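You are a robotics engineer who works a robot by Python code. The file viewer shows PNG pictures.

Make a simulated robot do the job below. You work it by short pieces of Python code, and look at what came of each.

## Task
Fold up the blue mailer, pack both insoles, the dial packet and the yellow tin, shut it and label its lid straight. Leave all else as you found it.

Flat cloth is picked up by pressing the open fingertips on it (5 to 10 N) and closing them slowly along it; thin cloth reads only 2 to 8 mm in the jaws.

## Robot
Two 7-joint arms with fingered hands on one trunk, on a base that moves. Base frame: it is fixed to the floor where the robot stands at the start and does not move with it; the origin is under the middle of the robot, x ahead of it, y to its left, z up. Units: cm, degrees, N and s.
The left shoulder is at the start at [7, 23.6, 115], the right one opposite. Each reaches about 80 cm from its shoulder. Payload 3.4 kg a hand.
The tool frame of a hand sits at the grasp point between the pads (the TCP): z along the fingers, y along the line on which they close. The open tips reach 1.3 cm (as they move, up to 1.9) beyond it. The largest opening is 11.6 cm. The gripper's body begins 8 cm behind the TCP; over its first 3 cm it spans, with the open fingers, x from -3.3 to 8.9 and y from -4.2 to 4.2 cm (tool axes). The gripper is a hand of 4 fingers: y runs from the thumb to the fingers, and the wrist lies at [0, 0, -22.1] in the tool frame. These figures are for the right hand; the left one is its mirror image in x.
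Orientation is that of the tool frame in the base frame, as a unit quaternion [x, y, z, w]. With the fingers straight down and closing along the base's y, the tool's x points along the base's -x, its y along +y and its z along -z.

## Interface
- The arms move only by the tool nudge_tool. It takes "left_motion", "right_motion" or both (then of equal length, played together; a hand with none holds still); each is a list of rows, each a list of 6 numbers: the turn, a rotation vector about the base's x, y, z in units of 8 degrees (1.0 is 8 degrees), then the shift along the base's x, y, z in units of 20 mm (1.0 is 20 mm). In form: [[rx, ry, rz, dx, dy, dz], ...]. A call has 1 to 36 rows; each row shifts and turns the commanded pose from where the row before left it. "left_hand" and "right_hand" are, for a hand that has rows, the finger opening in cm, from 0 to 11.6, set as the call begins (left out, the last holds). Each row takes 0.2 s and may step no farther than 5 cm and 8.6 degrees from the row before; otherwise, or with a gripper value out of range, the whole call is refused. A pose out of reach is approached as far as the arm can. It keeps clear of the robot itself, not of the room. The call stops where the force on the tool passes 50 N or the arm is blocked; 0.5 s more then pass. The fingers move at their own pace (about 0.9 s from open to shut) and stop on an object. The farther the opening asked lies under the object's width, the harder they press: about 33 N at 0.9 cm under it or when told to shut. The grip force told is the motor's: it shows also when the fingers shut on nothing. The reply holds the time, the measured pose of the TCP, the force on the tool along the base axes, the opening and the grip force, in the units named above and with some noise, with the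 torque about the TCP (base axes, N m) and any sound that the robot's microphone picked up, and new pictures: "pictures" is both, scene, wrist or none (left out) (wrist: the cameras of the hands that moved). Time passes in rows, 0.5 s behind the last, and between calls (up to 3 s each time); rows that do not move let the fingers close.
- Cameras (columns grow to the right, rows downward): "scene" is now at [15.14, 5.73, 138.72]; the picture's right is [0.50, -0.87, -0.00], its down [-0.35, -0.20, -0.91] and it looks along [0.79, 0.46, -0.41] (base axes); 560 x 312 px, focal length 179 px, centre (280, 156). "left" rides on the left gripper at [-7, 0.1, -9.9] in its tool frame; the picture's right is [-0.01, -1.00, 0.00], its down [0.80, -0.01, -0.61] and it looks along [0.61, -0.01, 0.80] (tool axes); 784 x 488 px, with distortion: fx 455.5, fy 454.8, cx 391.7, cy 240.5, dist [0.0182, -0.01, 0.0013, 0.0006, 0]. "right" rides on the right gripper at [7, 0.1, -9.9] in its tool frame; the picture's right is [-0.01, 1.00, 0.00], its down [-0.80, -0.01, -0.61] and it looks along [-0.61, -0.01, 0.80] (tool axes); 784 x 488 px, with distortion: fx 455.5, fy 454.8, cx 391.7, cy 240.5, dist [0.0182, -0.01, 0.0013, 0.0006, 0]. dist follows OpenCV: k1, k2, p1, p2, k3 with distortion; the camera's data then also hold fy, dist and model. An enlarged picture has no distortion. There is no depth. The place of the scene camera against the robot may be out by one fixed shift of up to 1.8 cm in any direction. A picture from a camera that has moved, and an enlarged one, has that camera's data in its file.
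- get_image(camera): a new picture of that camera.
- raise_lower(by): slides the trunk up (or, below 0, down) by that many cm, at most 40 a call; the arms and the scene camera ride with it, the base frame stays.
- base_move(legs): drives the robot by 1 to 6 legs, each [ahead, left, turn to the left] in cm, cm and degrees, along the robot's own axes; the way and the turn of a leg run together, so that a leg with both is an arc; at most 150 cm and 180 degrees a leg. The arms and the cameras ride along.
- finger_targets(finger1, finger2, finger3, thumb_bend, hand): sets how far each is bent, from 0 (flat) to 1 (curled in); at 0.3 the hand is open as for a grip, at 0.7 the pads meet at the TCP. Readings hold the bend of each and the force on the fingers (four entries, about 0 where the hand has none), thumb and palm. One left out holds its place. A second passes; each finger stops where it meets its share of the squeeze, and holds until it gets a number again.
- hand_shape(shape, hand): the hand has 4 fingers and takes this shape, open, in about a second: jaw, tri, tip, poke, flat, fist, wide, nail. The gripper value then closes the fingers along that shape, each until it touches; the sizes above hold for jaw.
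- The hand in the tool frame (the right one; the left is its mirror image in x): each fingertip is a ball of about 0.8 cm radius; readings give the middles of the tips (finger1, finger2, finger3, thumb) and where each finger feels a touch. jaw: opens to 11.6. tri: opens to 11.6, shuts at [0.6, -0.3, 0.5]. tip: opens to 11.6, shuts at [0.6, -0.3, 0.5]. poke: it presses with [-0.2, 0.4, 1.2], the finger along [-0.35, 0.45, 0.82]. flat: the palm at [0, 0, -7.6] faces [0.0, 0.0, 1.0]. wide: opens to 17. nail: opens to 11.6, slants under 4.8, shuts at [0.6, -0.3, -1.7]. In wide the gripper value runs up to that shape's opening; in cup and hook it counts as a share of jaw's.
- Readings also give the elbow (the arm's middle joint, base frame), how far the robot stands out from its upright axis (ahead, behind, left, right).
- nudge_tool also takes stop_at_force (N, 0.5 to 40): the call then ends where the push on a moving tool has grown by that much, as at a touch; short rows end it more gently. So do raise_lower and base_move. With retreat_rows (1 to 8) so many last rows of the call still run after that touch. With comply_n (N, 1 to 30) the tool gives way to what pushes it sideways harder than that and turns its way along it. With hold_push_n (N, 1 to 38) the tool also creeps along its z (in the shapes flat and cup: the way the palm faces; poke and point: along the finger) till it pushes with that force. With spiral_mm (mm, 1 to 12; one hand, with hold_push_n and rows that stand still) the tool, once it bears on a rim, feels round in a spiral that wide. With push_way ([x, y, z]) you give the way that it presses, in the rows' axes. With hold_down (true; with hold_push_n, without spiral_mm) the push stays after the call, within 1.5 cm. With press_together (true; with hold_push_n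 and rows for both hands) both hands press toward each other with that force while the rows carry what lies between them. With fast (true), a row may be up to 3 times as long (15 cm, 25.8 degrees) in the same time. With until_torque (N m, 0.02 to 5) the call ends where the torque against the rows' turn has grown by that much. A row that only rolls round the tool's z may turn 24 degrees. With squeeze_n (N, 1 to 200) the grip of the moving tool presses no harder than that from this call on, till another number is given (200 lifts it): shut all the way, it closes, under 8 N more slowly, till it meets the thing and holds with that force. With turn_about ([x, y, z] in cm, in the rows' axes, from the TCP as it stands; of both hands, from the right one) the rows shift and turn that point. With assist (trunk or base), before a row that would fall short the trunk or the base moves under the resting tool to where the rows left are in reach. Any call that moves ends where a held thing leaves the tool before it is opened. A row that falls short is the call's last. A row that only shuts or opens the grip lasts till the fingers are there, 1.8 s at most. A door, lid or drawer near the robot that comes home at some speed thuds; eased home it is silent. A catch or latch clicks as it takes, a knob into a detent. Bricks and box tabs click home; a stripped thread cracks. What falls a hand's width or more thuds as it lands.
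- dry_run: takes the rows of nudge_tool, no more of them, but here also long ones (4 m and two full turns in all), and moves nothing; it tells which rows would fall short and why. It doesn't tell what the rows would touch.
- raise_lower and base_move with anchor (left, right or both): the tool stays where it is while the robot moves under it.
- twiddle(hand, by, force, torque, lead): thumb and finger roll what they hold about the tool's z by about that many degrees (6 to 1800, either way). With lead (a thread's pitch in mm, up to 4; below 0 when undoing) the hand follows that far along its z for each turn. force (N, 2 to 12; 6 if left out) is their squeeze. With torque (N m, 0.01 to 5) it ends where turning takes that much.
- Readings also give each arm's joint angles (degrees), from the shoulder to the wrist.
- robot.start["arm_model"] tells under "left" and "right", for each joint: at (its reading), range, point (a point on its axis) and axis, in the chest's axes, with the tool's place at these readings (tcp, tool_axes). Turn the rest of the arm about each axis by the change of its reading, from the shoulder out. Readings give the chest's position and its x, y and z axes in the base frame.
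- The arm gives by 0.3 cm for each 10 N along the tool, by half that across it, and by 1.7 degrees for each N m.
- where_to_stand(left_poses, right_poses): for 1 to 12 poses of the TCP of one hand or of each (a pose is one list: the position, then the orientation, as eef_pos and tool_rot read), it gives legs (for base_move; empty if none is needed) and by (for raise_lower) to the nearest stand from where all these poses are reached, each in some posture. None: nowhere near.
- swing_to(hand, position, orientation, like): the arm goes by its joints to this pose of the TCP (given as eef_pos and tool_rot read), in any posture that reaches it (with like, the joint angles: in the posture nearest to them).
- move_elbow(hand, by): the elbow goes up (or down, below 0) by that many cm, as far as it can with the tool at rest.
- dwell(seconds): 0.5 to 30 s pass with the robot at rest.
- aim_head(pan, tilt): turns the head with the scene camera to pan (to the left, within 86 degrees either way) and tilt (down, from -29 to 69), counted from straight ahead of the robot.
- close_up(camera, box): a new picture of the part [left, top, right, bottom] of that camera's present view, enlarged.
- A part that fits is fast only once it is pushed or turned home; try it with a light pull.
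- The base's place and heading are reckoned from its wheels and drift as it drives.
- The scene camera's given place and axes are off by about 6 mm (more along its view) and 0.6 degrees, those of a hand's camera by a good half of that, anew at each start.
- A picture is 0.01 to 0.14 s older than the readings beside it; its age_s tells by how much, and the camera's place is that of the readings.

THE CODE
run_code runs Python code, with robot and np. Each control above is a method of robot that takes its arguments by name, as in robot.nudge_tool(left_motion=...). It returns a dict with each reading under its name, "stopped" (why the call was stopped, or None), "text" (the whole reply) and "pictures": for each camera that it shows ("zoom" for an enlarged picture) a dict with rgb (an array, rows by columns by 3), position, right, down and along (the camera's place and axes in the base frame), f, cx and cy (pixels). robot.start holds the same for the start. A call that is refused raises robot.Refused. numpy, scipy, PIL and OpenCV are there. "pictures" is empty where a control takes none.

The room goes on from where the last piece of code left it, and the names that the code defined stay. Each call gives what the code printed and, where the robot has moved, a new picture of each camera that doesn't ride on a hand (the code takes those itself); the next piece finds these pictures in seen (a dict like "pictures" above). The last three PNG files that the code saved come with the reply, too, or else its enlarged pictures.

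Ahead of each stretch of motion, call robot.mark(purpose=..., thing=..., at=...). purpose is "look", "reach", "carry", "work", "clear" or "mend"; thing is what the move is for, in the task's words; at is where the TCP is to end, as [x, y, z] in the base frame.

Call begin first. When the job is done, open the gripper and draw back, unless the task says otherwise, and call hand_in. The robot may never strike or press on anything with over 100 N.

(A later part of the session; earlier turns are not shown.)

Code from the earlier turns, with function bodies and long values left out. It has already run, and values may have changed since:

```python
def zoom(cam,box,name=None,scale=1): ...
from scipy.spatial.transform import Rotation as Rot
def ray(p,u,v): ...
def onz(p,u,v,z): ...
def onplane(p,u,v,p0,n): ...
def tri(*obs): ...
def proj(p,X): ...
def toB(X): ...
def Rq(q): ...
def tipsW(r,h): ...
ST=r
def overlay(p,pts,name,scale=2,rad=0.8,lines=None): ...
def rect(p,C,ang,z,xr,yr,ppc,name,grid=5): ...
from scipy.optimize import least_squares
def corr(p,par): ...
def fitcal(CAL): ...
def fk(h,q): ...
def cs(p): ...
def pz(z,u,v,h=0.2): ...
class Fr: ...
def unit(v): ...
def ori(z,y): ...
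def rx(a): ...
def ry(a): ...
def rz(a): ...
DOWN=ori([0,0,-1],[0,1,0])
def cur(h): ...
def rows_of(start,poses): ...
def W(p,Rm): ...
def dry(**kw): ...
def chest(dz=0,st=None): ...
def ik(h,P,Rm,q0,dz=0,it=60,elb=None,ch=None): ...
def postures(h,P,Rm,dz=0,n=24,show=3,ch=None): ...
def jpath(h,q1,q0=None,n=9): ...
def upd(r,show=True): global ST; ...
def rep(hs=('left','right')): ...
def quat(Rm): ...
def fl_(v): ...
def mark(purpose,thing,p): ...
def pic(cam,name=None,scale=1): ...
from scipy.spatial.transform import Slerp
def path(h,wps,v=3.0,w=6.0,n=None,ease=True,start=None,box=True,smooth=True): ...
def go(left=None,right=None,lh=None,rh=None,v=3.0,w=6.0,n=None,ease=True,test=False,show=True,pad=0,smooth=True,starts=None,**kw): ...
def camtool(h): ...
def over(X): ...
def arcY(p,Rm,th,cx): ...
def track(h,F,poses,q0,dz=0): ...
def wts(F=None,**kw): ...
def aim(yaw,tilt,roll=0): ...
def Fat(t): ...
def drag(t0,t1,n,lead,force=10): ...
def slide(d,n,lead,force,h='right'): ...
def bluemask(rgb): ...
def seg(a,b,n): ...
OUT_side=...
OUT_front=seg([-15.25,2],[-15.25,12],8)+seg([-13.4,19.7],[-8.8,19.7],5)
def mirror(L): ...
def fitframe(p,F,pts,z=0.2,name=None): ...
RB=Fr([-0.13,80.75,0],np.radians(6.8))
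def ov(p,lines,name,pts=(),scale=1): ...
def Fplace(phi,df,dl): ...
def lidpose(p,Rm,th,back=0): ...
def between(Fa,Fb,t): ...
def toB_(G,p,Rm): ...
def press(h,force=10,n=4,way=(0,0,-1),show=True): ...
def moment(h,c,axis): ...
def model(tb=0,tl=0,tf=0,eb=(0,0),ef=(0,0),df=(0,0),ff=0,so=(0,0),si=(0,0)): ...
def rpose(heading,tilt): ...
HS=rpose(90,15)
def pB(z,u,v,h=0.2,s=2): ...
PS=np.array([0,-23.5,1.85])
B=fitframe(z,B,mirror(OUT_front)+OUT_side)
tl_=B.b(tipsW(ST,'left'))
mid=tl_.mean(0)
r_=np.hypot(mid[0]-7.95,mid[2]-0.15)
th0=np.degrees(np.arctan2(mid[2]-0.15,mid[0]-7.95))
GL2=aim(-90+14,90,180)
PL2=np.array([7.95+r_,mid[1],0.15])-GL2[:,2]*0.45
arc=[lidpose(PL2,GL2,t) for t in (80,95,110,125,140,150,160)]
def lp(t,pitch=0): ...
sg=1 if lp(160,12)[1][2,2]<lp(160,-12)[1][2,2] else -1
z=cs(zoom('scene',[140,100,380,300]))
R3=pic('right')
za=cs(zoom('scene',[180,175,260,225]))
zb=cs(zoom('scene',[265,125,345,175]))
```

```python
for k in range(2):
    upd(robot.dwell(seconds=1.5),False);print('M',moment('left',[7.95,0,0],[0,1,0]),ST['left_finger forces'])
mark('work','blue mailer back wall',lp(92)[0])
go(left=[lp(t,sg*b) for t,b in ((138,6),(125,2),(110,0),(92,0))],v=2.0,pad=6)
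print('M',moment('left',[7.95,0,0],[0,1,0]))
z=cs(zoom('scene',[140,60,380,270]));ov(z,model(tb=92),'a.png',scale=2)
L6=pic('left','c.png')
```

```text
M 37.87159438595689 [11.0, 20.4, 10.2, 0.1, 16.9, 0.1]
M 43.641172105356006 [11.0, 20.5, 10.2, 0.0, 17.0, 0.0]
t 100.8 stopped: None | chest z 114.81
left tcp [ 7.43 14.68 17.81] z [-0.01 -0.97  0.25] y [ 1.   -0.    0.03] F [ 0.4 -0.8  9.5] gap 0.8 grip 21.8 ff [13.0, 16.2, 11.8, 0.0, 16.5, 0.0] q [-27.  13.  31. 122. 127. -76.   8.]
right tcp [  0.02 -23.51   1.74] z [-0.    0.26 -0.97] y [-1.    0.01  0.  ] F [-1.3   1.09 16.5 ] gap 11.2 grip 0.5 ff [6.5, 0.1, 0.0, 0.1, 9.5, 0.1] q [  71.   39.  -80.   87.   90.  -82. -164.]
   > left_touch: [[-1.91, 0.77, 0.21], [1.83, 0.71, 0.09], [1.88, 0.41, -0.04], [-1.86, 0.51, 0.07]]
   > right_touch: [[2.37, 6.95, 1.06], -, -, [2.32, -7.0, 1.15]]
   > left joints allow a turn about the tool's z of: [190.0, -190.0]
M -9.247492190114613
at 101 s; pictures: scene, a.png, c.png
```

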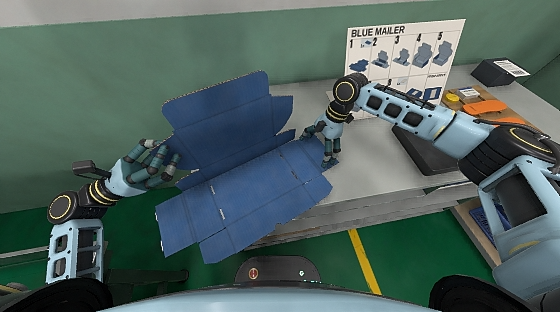

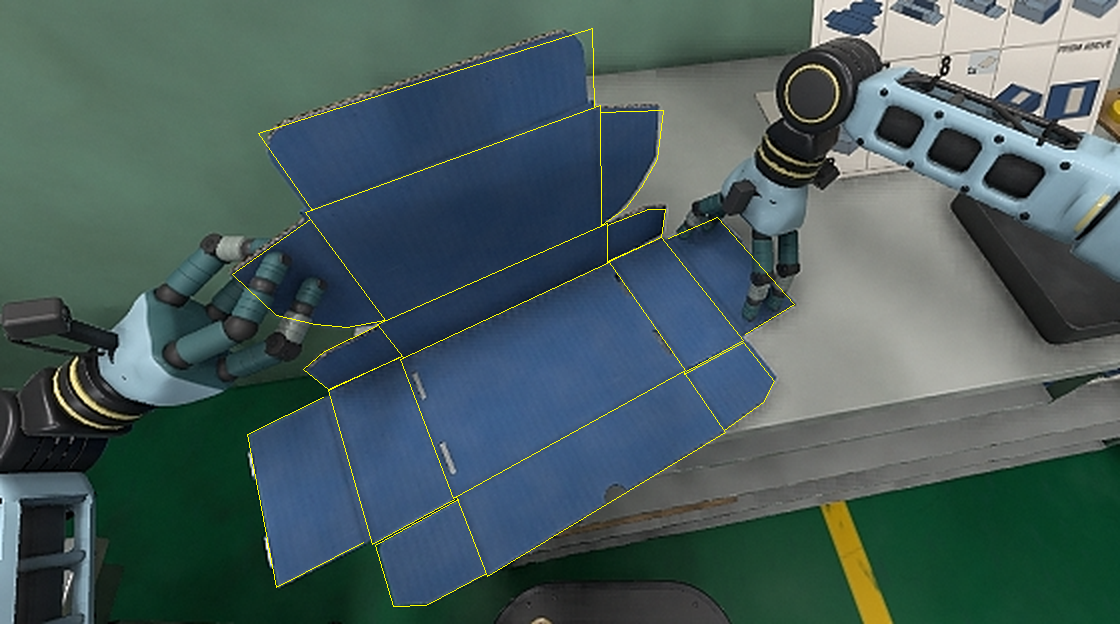

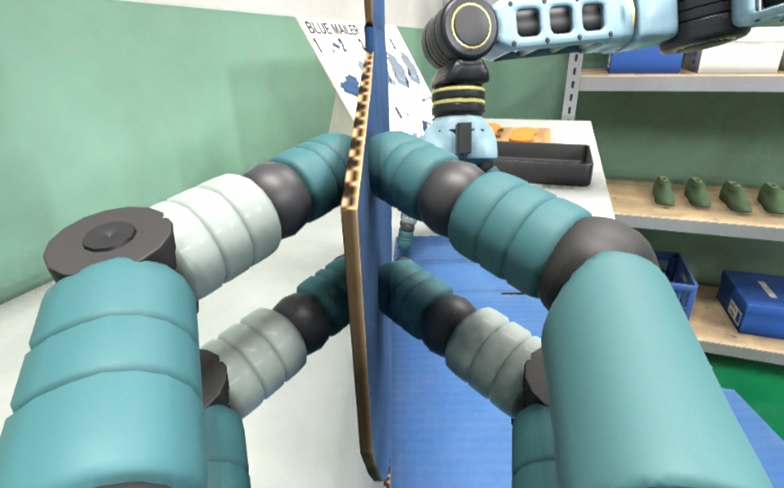

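```python
mark('clear','blue mailer lid',B.b(cur('left')[0]))
upd(robot.nudge_tool(left_motion=[[0.]*6]*5,left_hand=11.0))
z=cs(zoom('scene',[140,60,380,270]));ov(z,model(tb=80),'a.png',scale=2)
L6=pic('left','c.png')
```

```text
t 104.8 stopped: None | chest z 114.81
left tcp [ 7.52 14.62 17.7 ] z [-0.01 -0.97  0.25] y [ 1.   -0.01  0.02] F [-0.16 -0.88  0.4 ] gap 11.01 grip 0.0 ff [0.1, 0.0, 0.0, 0.0, 0.1, 0.1] q [-27.  14.  31. 122. 127. -76.   9.]
right tcp [  0.02 -23.51   1.62] z [-0.    0.25 -0.97] y [-1.  0.  0.] F [-1.76  0.31 16.7 ] gap 11.19 grip 0.7 ff [5.8, 0.1, 0.0, 0.0, 10.6, 0.0] q [  71.   40.  -80.   88.   90.  -82. -164.]
   > right_touch: [[2.19, 6.9, 1.09], -, -, [2.24, -6.93, 1.15]]
   > left joints allow a turn about the tool's z of: [190.0, -190.0]
at 105 s; pictures: scene, a.png, c.png
```

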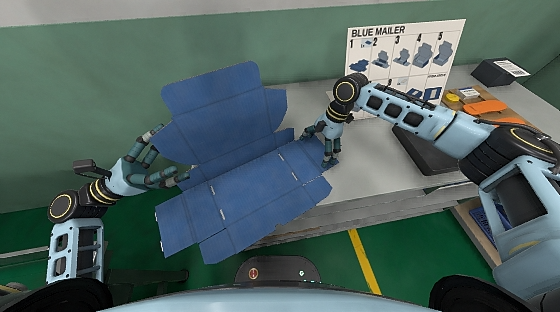

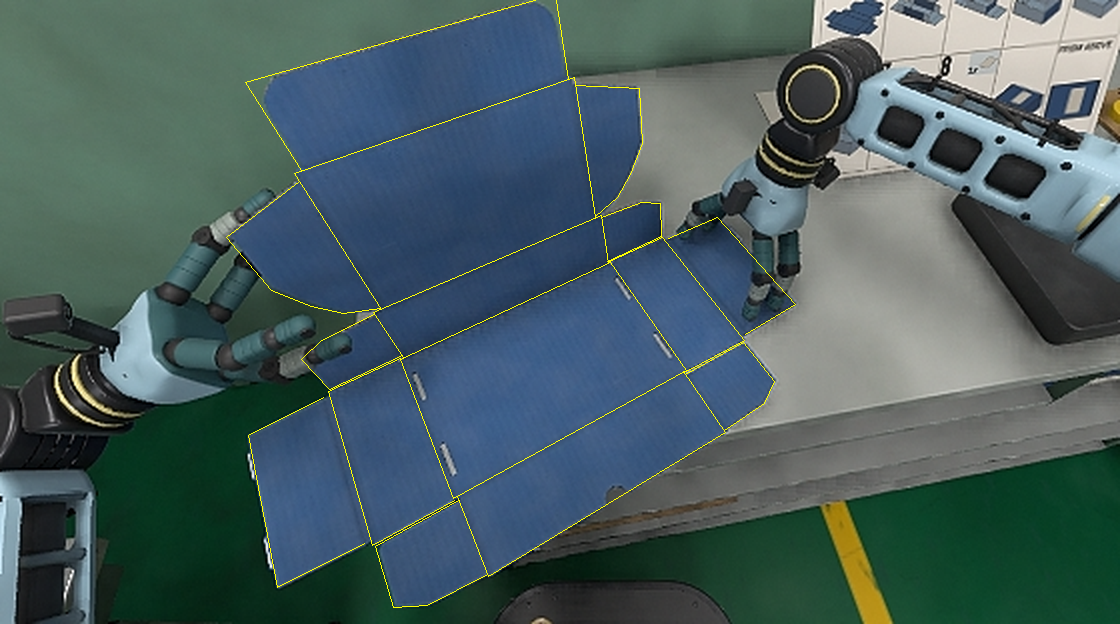

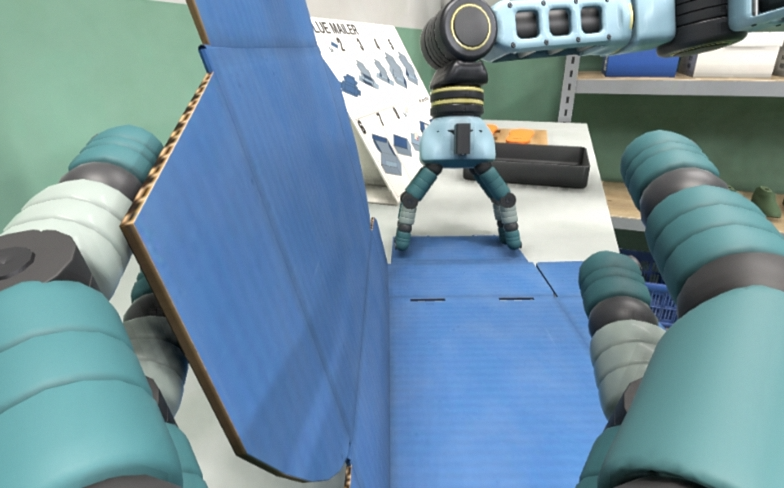

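```python
def tcp_for(tip,Rm,off): return np.array(tip,float)-Rm@np.array(off,float)
def frontpose(th,heading,tilt,r=5.9,Y=-4.0):
    t=np.radians(th);u=np.array([-np.cos(t),0,np.sin(t)]);n=np.array([-np.sin(t),0,-np.cos(t)])
    Rm=aim(heading,tilt,180)
    a,b=Rm@np.array([1.9,4.8,0.4]),Rm@np.array([-1.9,4.8,0.4])
    lead=a if a@n<b@n else b; mid=(a+b)/2
    c=np.array([-7.95,Y,0.15])+u*r+n*(0.9+(mid-lead)@n)
    return c-mid,Rm
FW=[(0,18,76),(25,17,72),(50,15,66),(75,12,60),(100,10,54),(122,8,49),(143,6,45)]
HL=rz(180)@DOWN
for dz in (6,12,18):
    print('dz',dz)
    o=postures('right',*W(*frontpose(*FW[3])),dz=dz,n=20,show=0)
    done=[]
    for m,q,pts in o:
        if np.sign(q[5]) in done: continue
        done.append(np.sign(q[5]))
        track('right',B,[frontpose(*x) for x in FW[3::-1]],q,dz);track('right',B,[frontpose(*x) for x in FW[4::2]],q,dz);print()
    postures('left',*W([2.8,6.3,1.4],HL),dz=dz,n=12,show=2)
```

```text
dz 6
   left margin 24 [ 47.  45. -73. 119.  57. -91.   9.] elbow [ 5. 37. 25.] wrist [ 3.  6. 24.]
   left margin 23 [ 44.  45. -70. 119.  56. -92.   7.] elbow [ 4. 37. 24.] wrist [ 3.  6. 24.]
dz 12
    [-8.7 -3.6  9.9] [  31.   51.  -98.  135.  -33.  -52. -104.] err 0.0 m 9 elbow [-42. -33.  28.]
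    [-11.2  -3.6   8.4] [ 24.  56. -99. 131. -54. -43. -92.] err 0.0 m 13 elbow [-45. -33.  28.]
    [-12.7  -3.7   6.3] [ 19.  56. -98. 123. -77. -40. -75.] err 0.0 m 21 elbow [-47. -33.  28.]
    [-13.1  -3.8   4. ] [ 17.  53. -99. 115. -91. -41. -61.] err 0.0 m 29 elbow [-47. -32.  27.]
    [-5.7 -3.6 10.3] [  37.   45.  -95.  133.  -16.  -59. -112.] err 0.0 m 11 elbow [-39. -33.  27.]
    [-0.8 -3.7  8.2] [  42.   33.  -91.  122.    3.  -65. -116.] err 0.0 m 22 elbow [-33. -31.  27.]

    [-8.7 -3.6  9.9] [ -54.  -13.  -19.  135. -152.   42.  -64.] err 0.0 m 9 elbow [-55.   4.  27.]
    [-11.2  -3.6   8.4] [ -54.    2.  -17.  131. -130.   31.  -72.] err 0.0 m 12 elbow [-59.  -2.  26.]
    [-12.7  -3.7   6.3] [-49.  20. -21. 123. -95.  17. -95.] err 0.0 m 17 elbow [-61. -10.  25.]
    [-13.1  -3.8   4. ] [ -48.   17.  -19.  115.  -69.   23. -121.] err 0.0 m 18 elbow [-60.  -9.  25.]
    [-5.7 -3.6 10.3] [ -51.  -23.  -23.  134. -164.   51.  -58.] err 2.9 m 0 elbow [-50.   7.  27.]
    [-0.8 -3.7  8.2] [   8.   25.  -59.  125. -164.   66.   32.] err 12.8 m 0 elbow [-41. -22.  19.]

   left margin 17 [ 15.  31. -45. 111.  33. -98. -11.] elbow [-4. 36. 21.] wrist [ 3.  6. 24.]
   left margin 7 [  -4.    0.  -18.  111.   -1. -108.  -43.] elbow [-17.  28.  17.] wrist [ 3.  6. 24.]
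dz 18
    [-8.7 -3.6  9.9] [  10.   47.  -82.  122.  -41.  -39. -107.] err 0.0 m 22 elbow [-47. -29.  30.]
    [-11.2  -3.6   8.4] [  2.  50. -78. 117. -66. -30. -89.] err 0.0 m 27 elbow [-50. -29.  31.]
    [-12.7  -3.7   6.3] [ -2.  49. -76. 109. -97. -29. -62.] err 0.0 m 35 elbow [-50. -28.  30.]
    [-13.1  -3.8   4. ] [   1.   46.  -81.   99. -112.  -35.  -45.] err 0.0 m 45 elbow [-49. -27.  29.]
    [-5.7 -3.6 10.3] [  17.   42.  -82.  122.  -23.  -47. -118.] err 0.0 m 22 elbow [-43. -29.  30.]
    [-0.8 -3.7  8.2] [  25.   31.  -81.  112.   -6.  -56. -124.] err 0.0 m 32 elbow [-37. -27.  28.]

    [-8.7 -3.6  9.9] [ -49.  -10.  -16.  122. -141.   35.  -71.] err 0.0 m 13 elbow [-54.   2.  31.]
    [-11.2  -3.6   8.4] [ -48.    7.  -18.  118. -115.   23.  -84.] err 0.0 m 18 elbow [-58.  -5.  30.]
    [-12.7  -3.7   6.3] [ -44.   15.  -20.  109.  -72.   21. -120.] err 0.0 m 22 elbow [-58.  -9.  30.]
    [-13.1  -3.8   4. ] [ -43.    8.  -15.   99.  -65.   33. -132.] err 0.0 m 23 elbow [-57.  -6.  29.]
    [-5.7 -3.6 10.3] [ -47.  -22.  -17.  122. -160.   43.  -64.] err 0.0 m 1 elbow [-50.   6.  32.]
    [-0.8 -3.7  8.2] [ -34.  -23.  -20.  114. -164.   49.  -40.] err 11.3 m 0 elbow [-45.   4.  29.]

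   left margin 28 [ 16.  31. -52. 101.  32. -87. -10.] elbow [-4. 36. 28.] wrist [ 3.  6. 24.]
   left margin 12 [ -8. -11.  -9. 101. -12. -95. -53.] elbow [-21.  25.  24.] wrist [ 3.  6. 24.]
at 105 s; pictures: none, as the robot has not moved
```

```python
mark('reach','blue mailer floor',[2.8,6.3,1.4])
upd(robot.raise_lower(by=16,anchor='both'))
RLc=B.R.T@cur('left')[1]
def slerp(Ra,Rb,t): return Slerp([0,1],Rot.from_matrix(np.array([Ra,Rb])))(t).as_matrix()
wayL=[([6.3,20.3,17.5],slerp(RLc,HL,0.04)),([1.5,18.5,14.5],slerp(RLc,HL,0.45)),([2.0,9.5,7.5],slerp(RLc,HL,0.92)),([2.8,6.3,1.9],HL)]
go(left=wayL,test=True,w=7)
```

```text
t 106.9 stopped: None | chest z 125.57
left tcp [ 7.45 14.71 17.72] z [-0.01 -0.97  0.25] y [ 1.   -0.01  0.02] F [-0.24  0.18  0.6 ] gap 11.01 grip 0.0 ff [0.0, 0.0, 0.1, 0.0, 0.1, 0.1] q [-25.  10.  26. 102. 124. -85.  -9.]
right tcp [  0.05 -23.54   1.6 ] z [ 0.    0.26 -0.97] y [-1.  0.  0.] F [-2.82 -0.27 19.4 ] gap 11.19 grip 1.0 ff [7.0, 0.1, 0.0, 0.0, 11.8, 0.0] q [  62.   34.  -84.   76.   85.  -72. -171.]
   > right_touch: [[2.36, 6.93, 1.11], -, -, [2.18, -6.93, 1.1]]
   > right hand out of reach, approached as far as the arm can: row 1
25 rows; every row is in reach
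left fingertips at the last pose, as now bent (base frame): [[36.4, 92.3, 83.6], [39.4, 94.6, 83.6], [31.9, 104.6, 83.6], [28.8, 102.4, 83.6]]
at 107 s; pictures: scene
```

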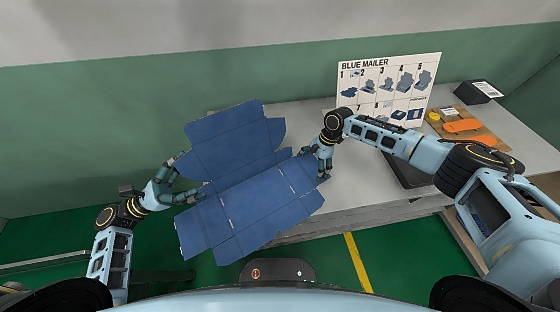

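```python
go(left=wayL,w=7,lh=9.0,show=False)
mark('work','blue mailer floor',[2.8,6.3,1.4])
press('left',18)
z=cs(zoom('scene',[160,90,360,275]))
B=fitframe(z,B,mirror(OUT_front)+OUT_side)
ov(z,model(tb=80),'a.png',tipsW(ST,'left'),scale=2)
p0,R0_=frontpose(*FW[0]);pre=p0+np.array([-3.5,-1,-0.6])
RRc=B.R.T@cur('right')[1]
wayR=[([-1,-23.5,4.5],RRc),([-9,-19,8],slerp(RRc,R0_,0.4)),([-16.5,-11,7],slerp(RRc,R0_,0.8)),(pre+[-0.5,-1.2,0.6],R0_),(pre,R0_)]
go(right=wayR,test=True,w=7)
print(dry(right=[W(*x) for x in wayR]+[W(*frontpose(*x)) for x in FW])['text'])
```

```text
t 113.8 stopped: None | chest z 125.46
left tcp [2.89 6.21 1.32] z [ 0.01 -0.   -1.  ] y [ 0.01 -1.    0.  ] F [ 2.3   0.41 19.  ] gap 8.94 grip 0.1 ff [6.9, 2.3, 0.9, 0.0, 9.2, 0.1] q [  17.   32.  -46.  113.   34. -100.   -9.]
right tcp [  0.1  -23.57   1.66] z [-0.    0.25 -0.97] y [-1.  0.  0.] F [-1.43 -1.43 16.5 ] gap 11.26 grip 0.7 ff [6.4, 0.0, 0.1, 0.1, 10.1, 0.0] q [  62.   34.  -84.   76.   85.  -72. -171.]
   > left_touch: [[-1.97, 5.82, 1.18], [1.66, 5.71, 1.24], [1.89, -5.25, 1.13], [-2.01, -5.9, 1.18]]
   > right_touch: [[2.31, 6.92, 1.1], -, -, [2.17, -7.03, 0.92]]
   > left joints allow a turn about the tool's z of: [180.0, -180.0]
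shift [-0.02 -0.1   0.48] median px 0.38 | in B0 [-10.84  11.56   0.  ] 29.92
15 rows; every row is in reach
right fingertips at the last pose, as now bent (base frame): [[26.1, 75.8, 78.7], [23.0, 77.9, 78.8], [24.8, 80.6, 91.0], [27.9, 78.5, 91.1]]
every row is in reach
right fingertips at the last pose, as now bent (base frame): [[35.4, 84.0, 85.0], [32.8, 86.8, 85.1], [39.4, 92.9, 93.9], [42.0, 90.3, 93.9]]
at 114 s; pictures: scene, a.png
```

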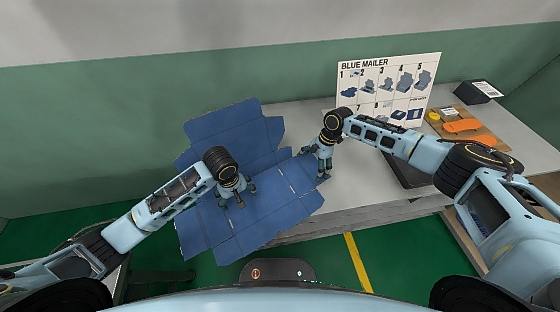

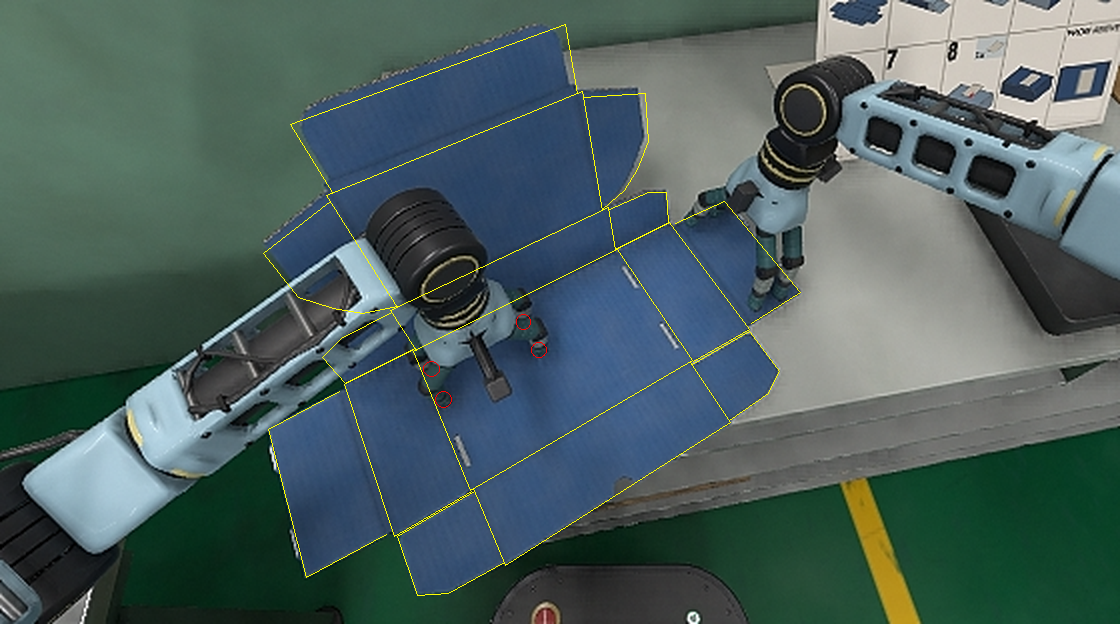

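```python
FW=[(0,12,76,6.3,-2.6),(20,14,73,5.9,-3.4),(45,14,67,5.8,-4),(70,12,61,5.8,-4),(95,10,55,5.8,-4),(120,8,49,5.9,-4),(143,6,45,6.0,-4)]
p0,R0_=frontpose(*FW[0]);pre=p0+np.array([-3.4,-1,-0.6])
for s in (1,-1):
    t=p0+R0_@np.array([1.9*s,4.8,0.4]);print(t,over(B.w(t)))
wayR=[([-1,-23.5,4.5],RRc),([-9,-19,8],slerp(RRc,R0_,0.4)),([-16.5,-11,7.5],slerp(RRc,R0_,0.8)),(pre+[-0.7,-1.2,1.0],R0_),(pre+[0.4,0,0],R0_),(p0+[-0.5,0,-0.5],R0_)]
mark('reach','blue mailer front wall',p0)
go(right=wayR,w=7,rh=8.0)
R3=pic('right');ov(R3,model(tb=78),'b.png',tipsW(ST,'right'))
print(B.b(tipsW(ST,'right')))
```

```text
[-13.85  -4.46  -0.75] (1.2, -28.4)
[-14.65  -0.74  -0.75] (3.3, -25.2)
t 114.9 stopped: stopped in row 4 (right hand): the held thing left the tool; the commanded pose is now the measured one | chest z 125.38
left tcp [2.99 6.25 1.34] z [ 0. -0. -1.] y [-0.01 -1.    0.  ] F [-2.22  0.05 18.2 ] gap 9.05 grip 0.0 ff [4.7, 2.5, 0.4, 0.0, 10.0, 0.1] q [  17.   32.  -46.  114.   35. -100.   -8.]
right tcp [ -0.94 -23.51   3.5 ] z [ 0.01  0.26 -0.96] y [-1.    0.01 -0.01] F [-0.62 -0.16 -0.3 ] gap 7.52 grip 0.0 ff [0.1, 0.0, 0.0, 0.0, 0.0, 0.1] q [  62.   38.  -83.   82.   85.  -73. -168.]
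   > left_touch: [[-1.88, 5.81, 1.14], [1.8, 5.79, 1.21], [1.95, -5.34, 1.22], [-1.89, -5.89, 1.2]]
   > right joints allow a turn about the tool's z of: [340.0, 0.0]
   > stopped in row 4 (right hand): the held thing left the tool; the commanded pose is now the measured one
[[ -5.33 -25.18   2.48]
 [ -5.24 -21.5    3.49]
 [  3.44 -21.56   3.63]
 [  3.78 -25.22   2.61]]
at 115 s; pictures: scene, b.png
```

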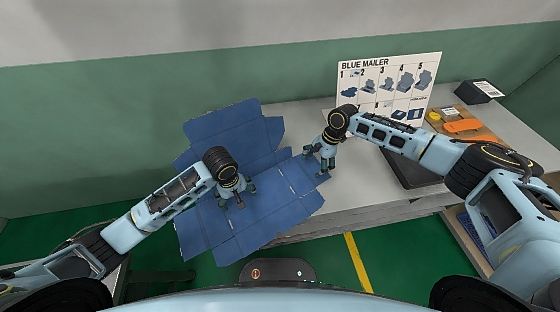

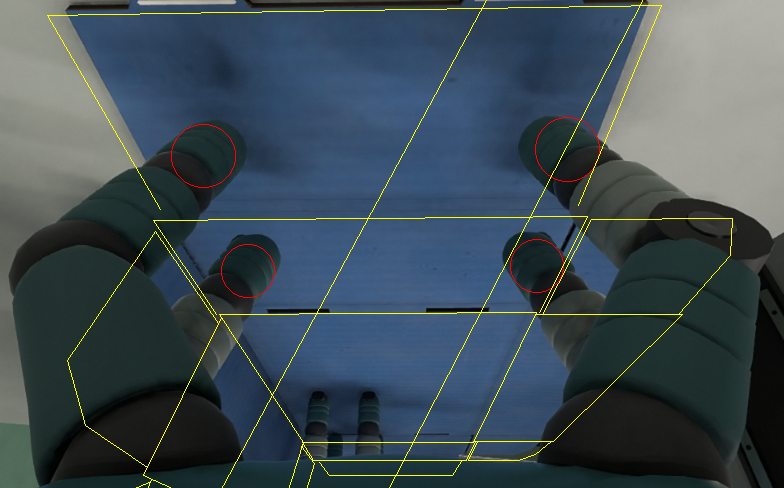

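```python
go(right=wayR[1:],w=7,rh=8.0)
R3=pic('right');ov(R3,model(tb=78)[:3],'b.png',tipsW(ST,'right'))
print(B.b(tipsW(ST,'right')))
```

```text
t 119.5 stopped: None | chest z 125.54
left tcp [2.97 6.32 1.31] z [ 0. -0. -1.] y [-0.01 -1.    0.  ] F [ 1.89  1.83 15.6 ] gap 8.87 grip 0.0 ff [6.4, 1.5, 0.2, 0.0, 8.1, 0.0] q [  17.   32.  -46.  113.   34. -100.   -9.]
right tcp [-14.14  -2.44   3.67] z [ 0.95  0.19 -0.24] y [-0.24 -0.05 -0.97] F [ 0.94  0.42 -0.7 ] gap 7.88 grip 0.0 ff [0.1, 0.1, 0.0, 0.0, 0.1, 0.1] q [  1.  51. -85. 117. -91. -42. -70.]
   > left_touch: [[-1.9, 5.93, 1.24], [1.85, 5.84, 1.17], [1.9, -5.23, 1.21], [-1.98, -5.75, 1.21]]
   > right joints allow a turn about the tool's z of: [240.0, -100.0]
[[-14.46  -4.51  -1.2 ]
 [-15.33  -0.71  -1.04]
 [-12.88  -0.28   8.22]
 [-12.22  -3.97   8.23]]
at 119 s; pictures: scene, b.png
```

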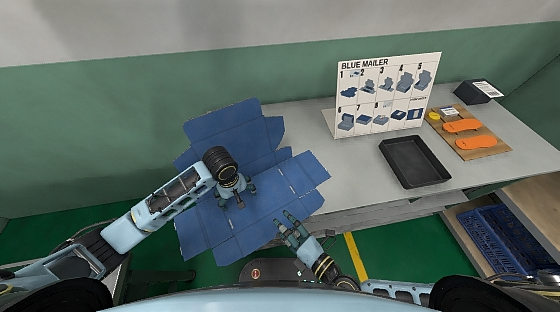

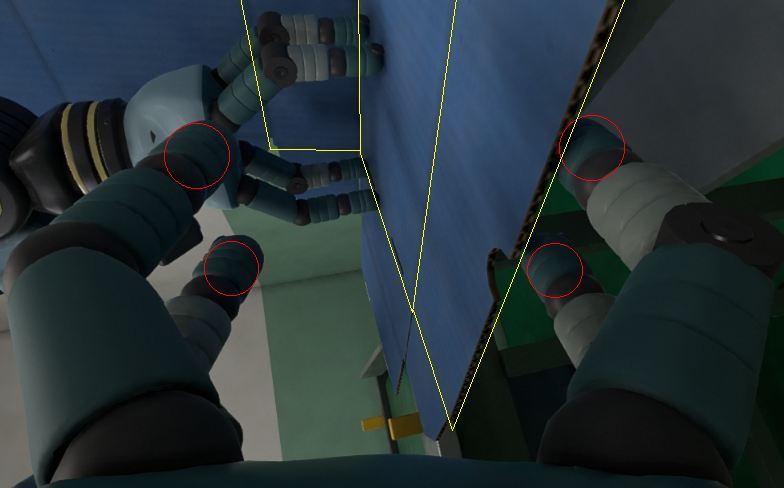

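```python
FW[-1]=(138,6,46,6.0,-4)
mark('work','blue mailer front wall',frontpose(*FW[-1])[0])
go(right=[frontpose(*x) for x in FW],v=1.2,pad=3)
R3=pic('right');ov(R3,model(tb=78,tf=138)[:3],'b.png',tipsW(ST,'right'))
z=cs(zoom('scene',[180,140,360,275]));ov(z,model(tb=78,tf=138),'a.png',scale=2)
```

```text
t 124.1 stopped: None | chest z 125.55
left tcp [3.04 6.02 1.41] z [ 0.01  0.   -1.  ] y [-0. -1. -0.] F [ 3.38 -4.81 18.9 ] gap 9.08 grip 0.0 ff [2.3, 3.7, 0.5, 0.1, 13.1, 0.0] q [  17.   32.  -46.  113.   34. -100.   -8.]
right tcp [-1.19 -3.73  8.62] z [ 0.71  0.08 -0.7 ] y [-0.69 -0.08 -0.72] F [-1.88 -0.33  2.9 ] gap 7.94 grip 0.1 ff [3.3, 0.0, 0.0, 0.1, 0.0, 0.1] q [  30.   34.  -79.  126.    2.  -66. -128.]
   > left_touch: [[-2.07, 5.7, 1.15], [1.67, 5.75, 1.19], [1.94, -5.34, 1.32], [-1.83, -5.83, 1.26]]
   > right_touch: [[2.2, 4.9, 1.25], -, -, -]
   > right joints allow a turn about the tool's z of: [180.0, -130.0]
at 124 s; pictures: scene, b.png, a.png
```

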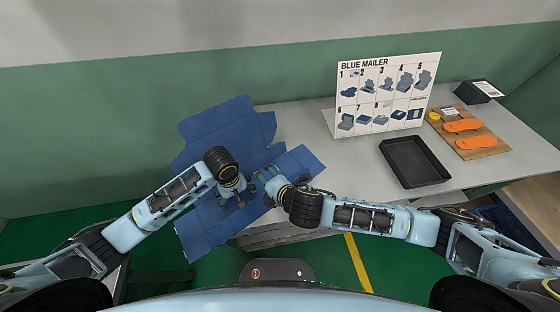

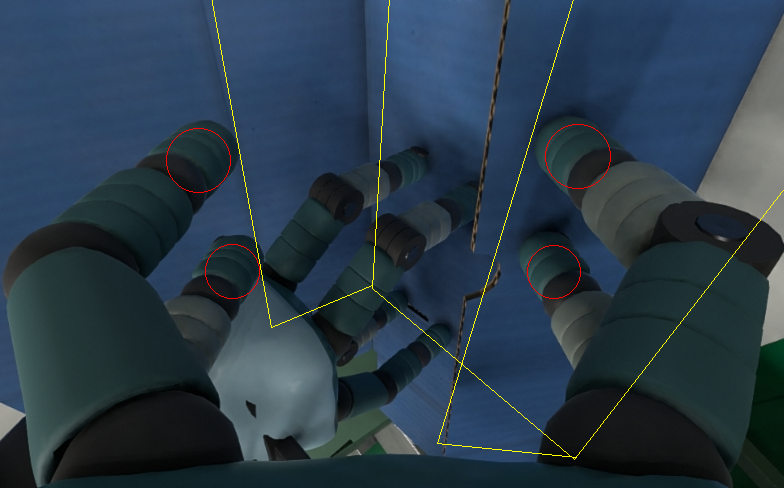

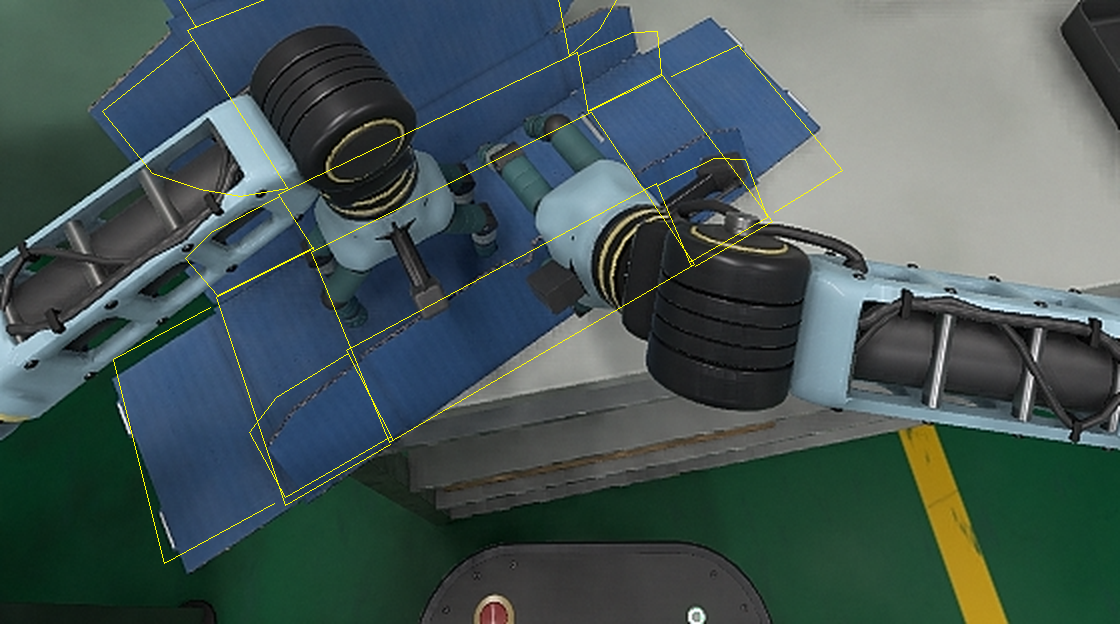

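```python
def fitpts(p,F,pairs,z=0.2):
    """pairs: (box xy[z], (u,v) on the 2x picture)"""
    def res(x):
        G=Fr(F.w([x[0],x[1],0]),F.ang+np.radians(x[2]))
        return np.concatenate([proj(p,G.w([a[0],a[1],a[2] if len(a)>2 else z]))[0]-np.array(uv)/2 for a,uv in pairs])
    s=least_squares(res,[0,0,0]);G=Fr(F.w([s.x[0],s.x[1],0]),F.ang+np.radians(s.x[2]));print(s.x,s.fun.round(1));return G
G=fitpts(z,B,[((-7.35,27.6),(189,571)),((7.35,27.6),(116,378)),((7.35,-27.6),(711,18)),((-7.35,-27.6),(819,128))])
B=fitframe(z,G,mirror(OUT_side))
rep();print(B.b(tipsW(ST,'right')))
t=B.b(tipsW(ST,'right'))[0];rr=np.hypot(t[0]+7.95,t[2]-.15);print(rr,np.degrees(np.arctan2(t[2]-.15,-(t[0]+7.95))+np.arcsin(0.9/rr)))
ov(z,model(tb=78,tf=128),'a.png',scale=2);ov(R3,model(tb=78,tf=128)[:3],'b.png')
print([ (n,over(B.w(p))) for n,p in (('FL',[-8,12.5,0]),('FR',[-8,-12.5,0]),('BL',[8,12.5,0]))], RB.b(B.o))
```

```text
[ 1.35 -0.42  5.54] [ 0.2  0.3 -0.5 -0.4 -0.6 -0.3  0.9  0.1]
shift [-0.05  0.14  0.01] median px 0.61 | in B0 [-9.58 11.95  0.  ] 35.47
t 124.1 stopped: None | chest z 125.55
left tcp [2.36 6.11 1.41] z [ 0.01  0.   -1.  ] y [-0.1  -0.99 -0.  ] F [ 2.9  -5.12 18.9 ] gap 9.08 grip 0.0 ff [2.3, 3.7, 0.5, 0.1, 13.1, 0.0] q [  17.   32.  -46.  113.   34. -100.   -8.]
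right tcp [-2.8  -3.19  8.62] z [ 0.72  0.01 -0.7 ] y [-0.7  -0.01 -0.72] F [-1.9  -0.15  2.9 ] gap 7.94 grip 0.1 ff [3.3, 0.0, 0.0, 0.1, 0.0, 0.1] q [  30.   34.  -79.  126.    2.  -66. -128.]
   > left_touch: [[-2.07, 5.7, 1.15], [1.67, 5.75, 1.19], [1.94, -5.34, 1.32], [-1.83, -5.83, 1.26]]
   > right_touch: [[2.2, 4.9, 1.25], -, -, -]
   > right joints allow a turn about the tool's z of: [180.0, -130.0]
[[-5.63 -5.09  4.96]
 [-5.81 -1.26  4.82]
 [ 0.9  -1.27 11.72]
 [ 0.88 -5.02 11.77]]
5.337598434414813 125.48255859594798
[('FL', (1.2, -11.5)), ('FR', (-9.8, -34.0)), ('BL', (-13.2, -4.6))] [38.04  7.05 82.2 ]
at 124 s; pictures: a.png, b.png
```

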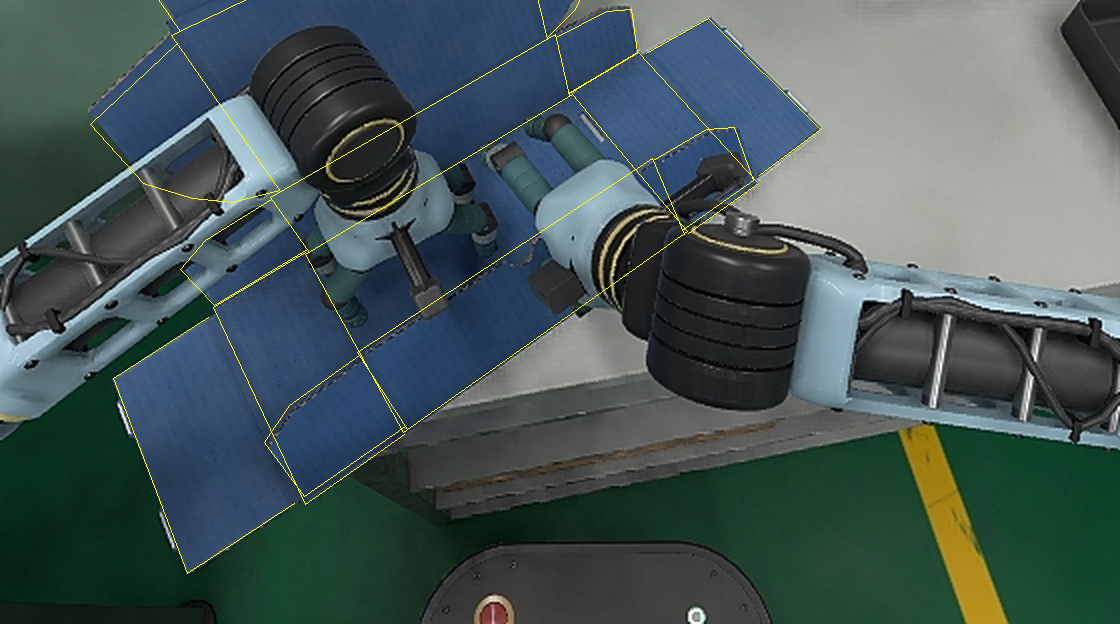

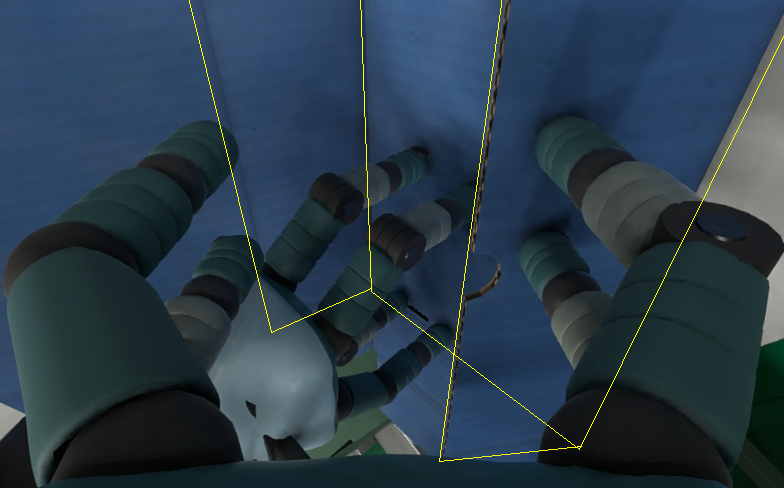

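```python
mark('work','blue mailer front wall',frontpose(143,1,45,6.0,-3.2)[0])
go(right=[frontpose(134,1,46,5.9,-3.2),frontpose(143,1,45,6.1,-3.2)],v=0.7,pad=3)
z=cs(zoom('scene',[180,140,360,275]));B=fitframe(z,B,mirror(OUT_side));ov(z,model(tb=78,tf=143),'a.png',scale=2)
R3=pic('right');ov(R3,model(tb=78,tf=143)[:3],'b.png')
```

```text
t 126.4 stopped: None | chest z 125.53
left tcp [2.17 6.28 1.36] z [ 0.01 -0.   -1.  ] y [-0.1 -1.   0. ] F [ 1.29  1.26 21.9 ] gap 7.86 grip 3.0 ff [6.0, 4.9, 5.6, 0.0, 5.2, 0.1] q [  17.   32.  -46.  114.   34. -100.   -8.]
right tcp [-0.72 -3.12  8.4 ] z [ 0.7   0.01 -0.71] y [-0.71 -0.01 -0.7 ] F [-7.99 -0.25  3.3 ] gap 7.92 grip 0.2 ff [5.3, 3.2, 0.0, 0.0, 0.0, 0.0] q [  33.   30.  -78.  121.    6.  -67. -130.]
   > left_touch: [[-2.15, 4.9, 1.38], [1.59, 4.62, 1.39], [1.55, -4.98, 1.36], [-2.21, -5.13, 1.33]]
   > right_touch: [[1.81, 5.17, 1.34], [-1.91, 5.25, 1.26], -, -]
   > right joints allow a turn about the tool's z of: [160.0, -130.0]
shift [0.25 0.02 1.07] median px 0.49 | in B0 [-9.39 12.12  0.  ] 36.54
at 126 s; pictures: scene, a.png, b.png
```

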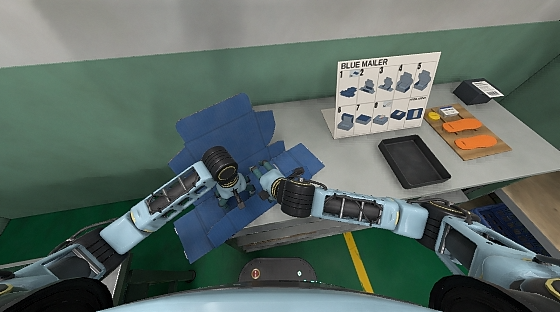

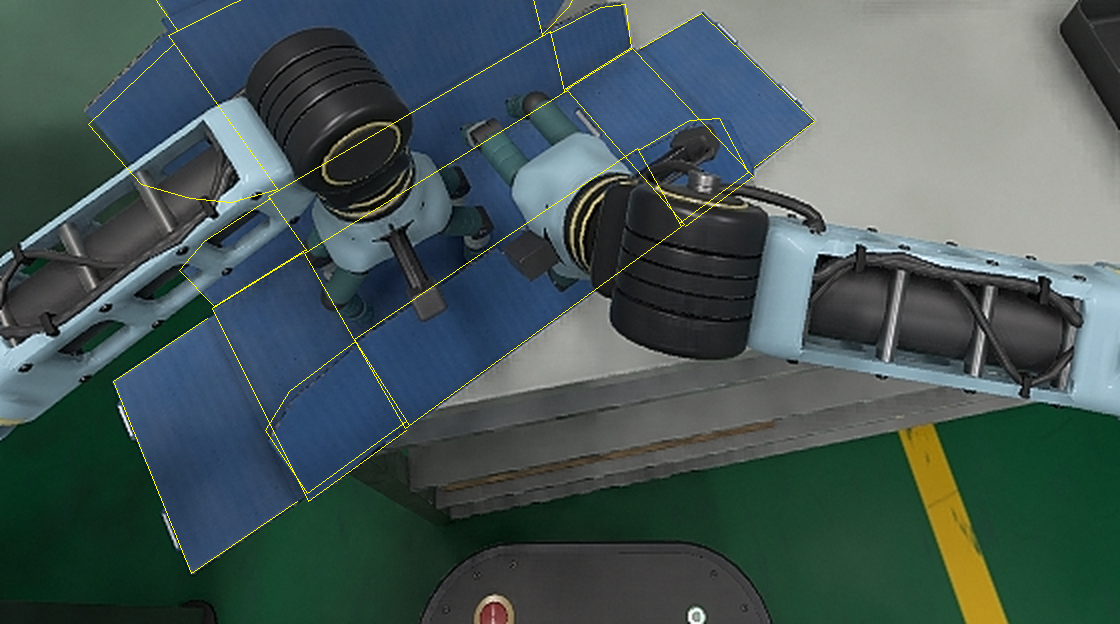

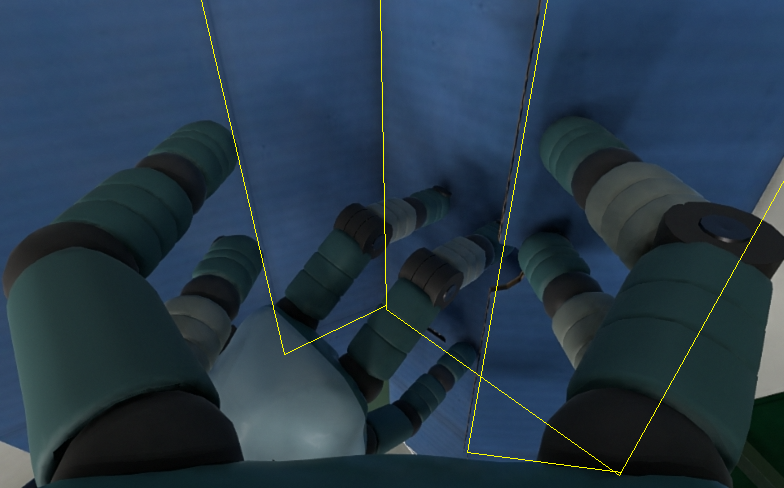

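```python
pe,Re=frontpose(72,25,50,6.2,-7)
mark('clear','blue mailer front wall',[-12,-15,15])
go(right=[frontpose(120,3,47,6.0,-3.4),frontpose(95,10,49,6.0,-4.5),(pe,Re),([-11.5,-14,15],aim(45,35,180))],v=2.2,show=False)
mark('reach','blue mailer ear',[-10,-18,4])
upd(robot.hand_shape(shape='poke',hand='right'))
print(ST['right_fingertips'],ST['right_bend'])
z=cs(zoom('scene',[180,110,380,275]));B=fitframe(z,B,mirror(OUT_side));ov(z,model(tb=78,tf=82),'a.png',tipsW(ST,'right'),scale=2)
R3=pic('right');ov(R3,[],'b.png',tipsW(ST,'right'))
L3=pic('left','c.png')
```

```text
t 131.9 stopped: None | chest z 125.32
left tcp [2.11 6.07 1.41] z [ 0.01  0.   -1.  ] y [-0.12 -0.99 -0.  ] F [ 0.68 -2.04 17.2 ] gap 8.56 grip 0.8 ff [1.2, 4.1, 0.0, 0.0, 11.5, 0.0] q [  17.   32.  -46.  114.   34. -100.   -8.]
right tcp [-10.93 -10.93  12.36] z [ 0.5   0.4  -0.77] y [-0.59 -0.48 -0.64] F [-0.09  0.78 -0.3 ] gap 0.02 grip 0.1 ff [0.0, 0.1, 0.1, 0.1, 0.0, 0.0] q [ 114.   52. -146.  132.   68.  -13. -172.]
   > left_touch: [[-2.13, 5.7, 1.15], [1.61, 5.44, 1.3], -, [-1.74, -5.42, 1.33]]
[[1.9, 1.29, -1.72], [-1.9, 1.17, -1.69], [-1.89, -1.06, -2.0], [0.24, 0.31, 0.66]] [0.72, 0.73, 0.74, 0.24]
shift [ 0.02 -0.03  0.11] median px 0.47 | in B0 [-9.35 12.1   0.  ] 36.64
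at 132 s; pictures: scene, a.png, b.png, c.png
```

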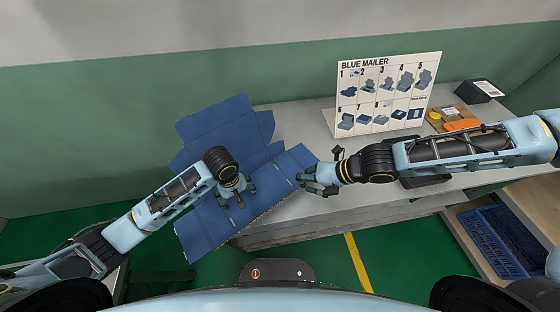

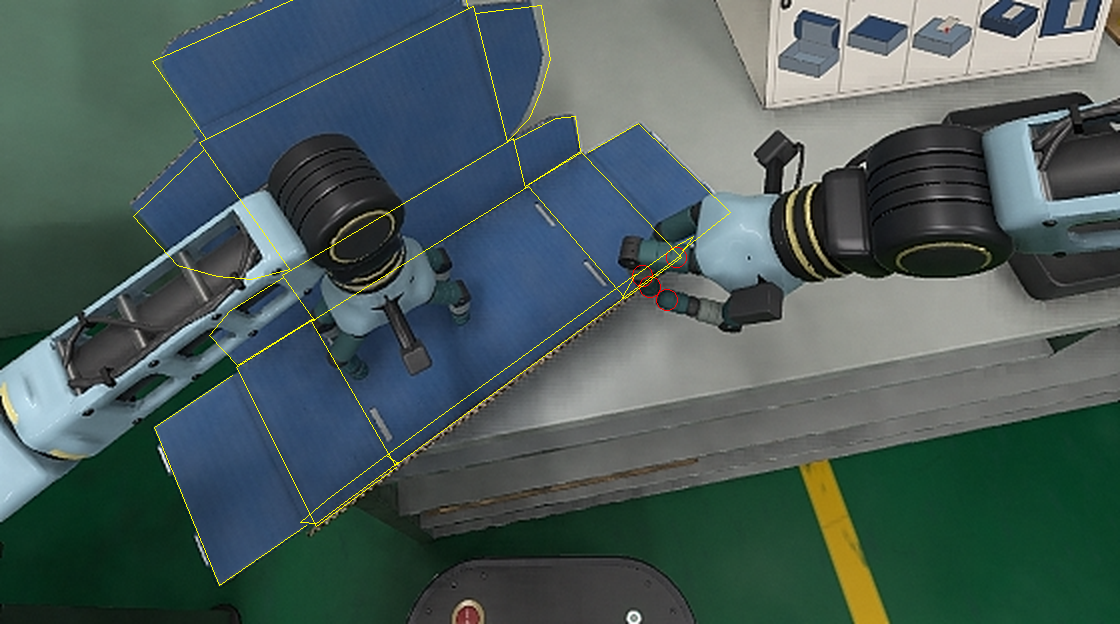

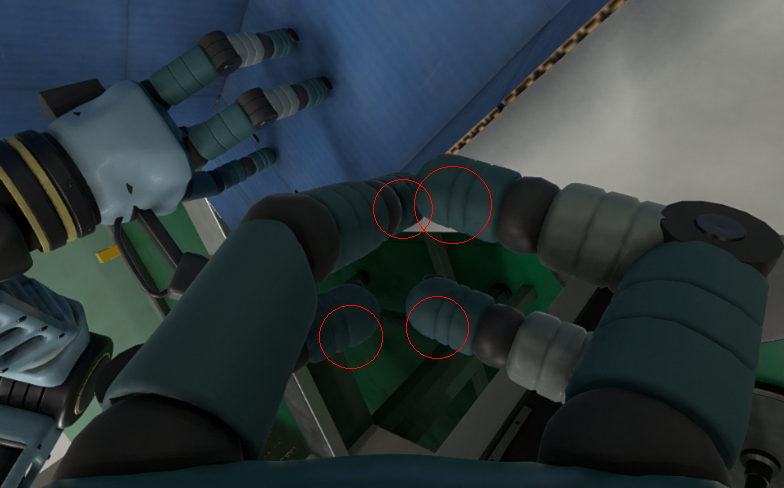

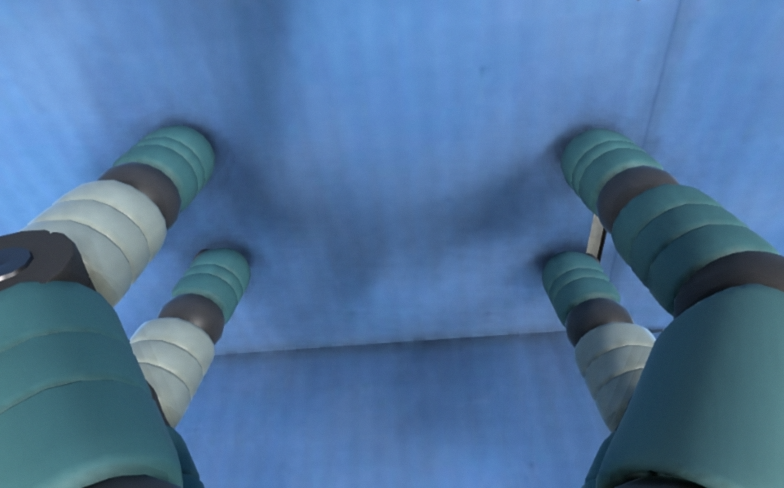

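```python
HR=rpose(90,0); PH=np.array([0,-6.5,1.5])
for RR_,nm in ((rpose(90,0),'cam -Y'),(rpose(0,0),'cam -X')):
    print(nm); o=postures('right',*W(PH,RR_),n=30,show=5)
q0=np.array(ST['right_joint angles'])
qa,err,pts=ik('right',*W(PH+[0,-1,10],HR),[60,40,-85,95,-110,80,10]);print(qa,err);jpath('right',qa,n=7)
go(right=[([-5,-9,13],rpose(45,12)),(PH+[0,0,6],rpose(85,0)),(PH,HR)],test=True)
```

```text
cam -Y
   right margin 33 [  62.   10.  -91.   80. -117.   80.   36.] elbow [-25. -22.  30.] wrist [-0. -7. 24.]
   right margin 32 [  69.    9. -100.   80. -109.   74.   39.] elbow [-24. -23.  33.] wrist [-0. -7. 24.]
   right margin 29 [  54.    9.  -82.   80. -125.   86.   33.] elbow [-27. -21.  27.] wrist [-0. -7. 24.]
   right margin 28 [  53.    9.  -80.   80. -126.   87.   32.] elbow [-27. -21.  27.] wrist [-0. -7. 24.]
   right margin 28 [  61.   10.  -90.   80.   63.  -81. -144.] elbow [-26. -22.  30.] wrist [-0. -7. 24.]
cam -X
   right margin 29 [  54.    9.  -82.   80. -125.   86.  123.] elbow [-27. -21.  28.] wrist [-0. -6. 24.]
   right margin 26 [ 50.   8. -77.  80.  50. -89. -59.] elbow [-27. -20.  26.] wrist [-0. -6. 24.]
   right margin 24 [  87.    2. -123.   80.  -88.   57.  131.] elbow [-21. -21.  40.] wrist [-0. -6. 24.]
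   right margin 24 [  47.    8.  -72.   80. -134.   91.  118.] elbow [-28. -19.  25.] wrist [-0. -6. 24.]
   right margin 15 [  33.    0.  -54.   80.   26. -100.  -73.] elbow [-29. -14.  21.] wrist [-0. -6. 24.]
[  68.01   13.35  -82.1    90.45 -111.34   92.65   38.17] 0.00011743632541378623
  t0.00 tcp [-11. -11.  12.] wrist [-22. -20.  29.] elbow [-42. -33.  48.]
  t0.17 tcp [-4. -5. 18.] wrist [-18. -19.  29.] elbow [-38. -33.  47.]
  t0.33 tcp [-5.  2. 22.] wrist [-13. -16.  30.] elbow [-35. -32.  45.]
  t0.50 tcp [-8.  6. 21.] wrist [ -9. -14.  30.] elbow [-32. -31.  42.]
  t0.67 tcp [-9.  5. 17.] wrist [ -6. -11.  31.] elbow [-29. -29.  39.]
  t0.83 tcp [-5. -0. 12.] wrist [-3. -9. 33.] elbow [-27. -27.  36.]
  t1.00 tcp [-0. -7. 12.] wrist [-0. -8. 34.] elbow [-26. -24.  33.]
29 rows; every row is in reach
right fingertips at the last pose, as now bent (base frame): [[41.9, 85.6, 85.2], [39.4, 88.4, 85.2], [41.0, 90.0, 85.5], [41.5, 87.5, 82.9]]
at 132 s; pictures: scene
```

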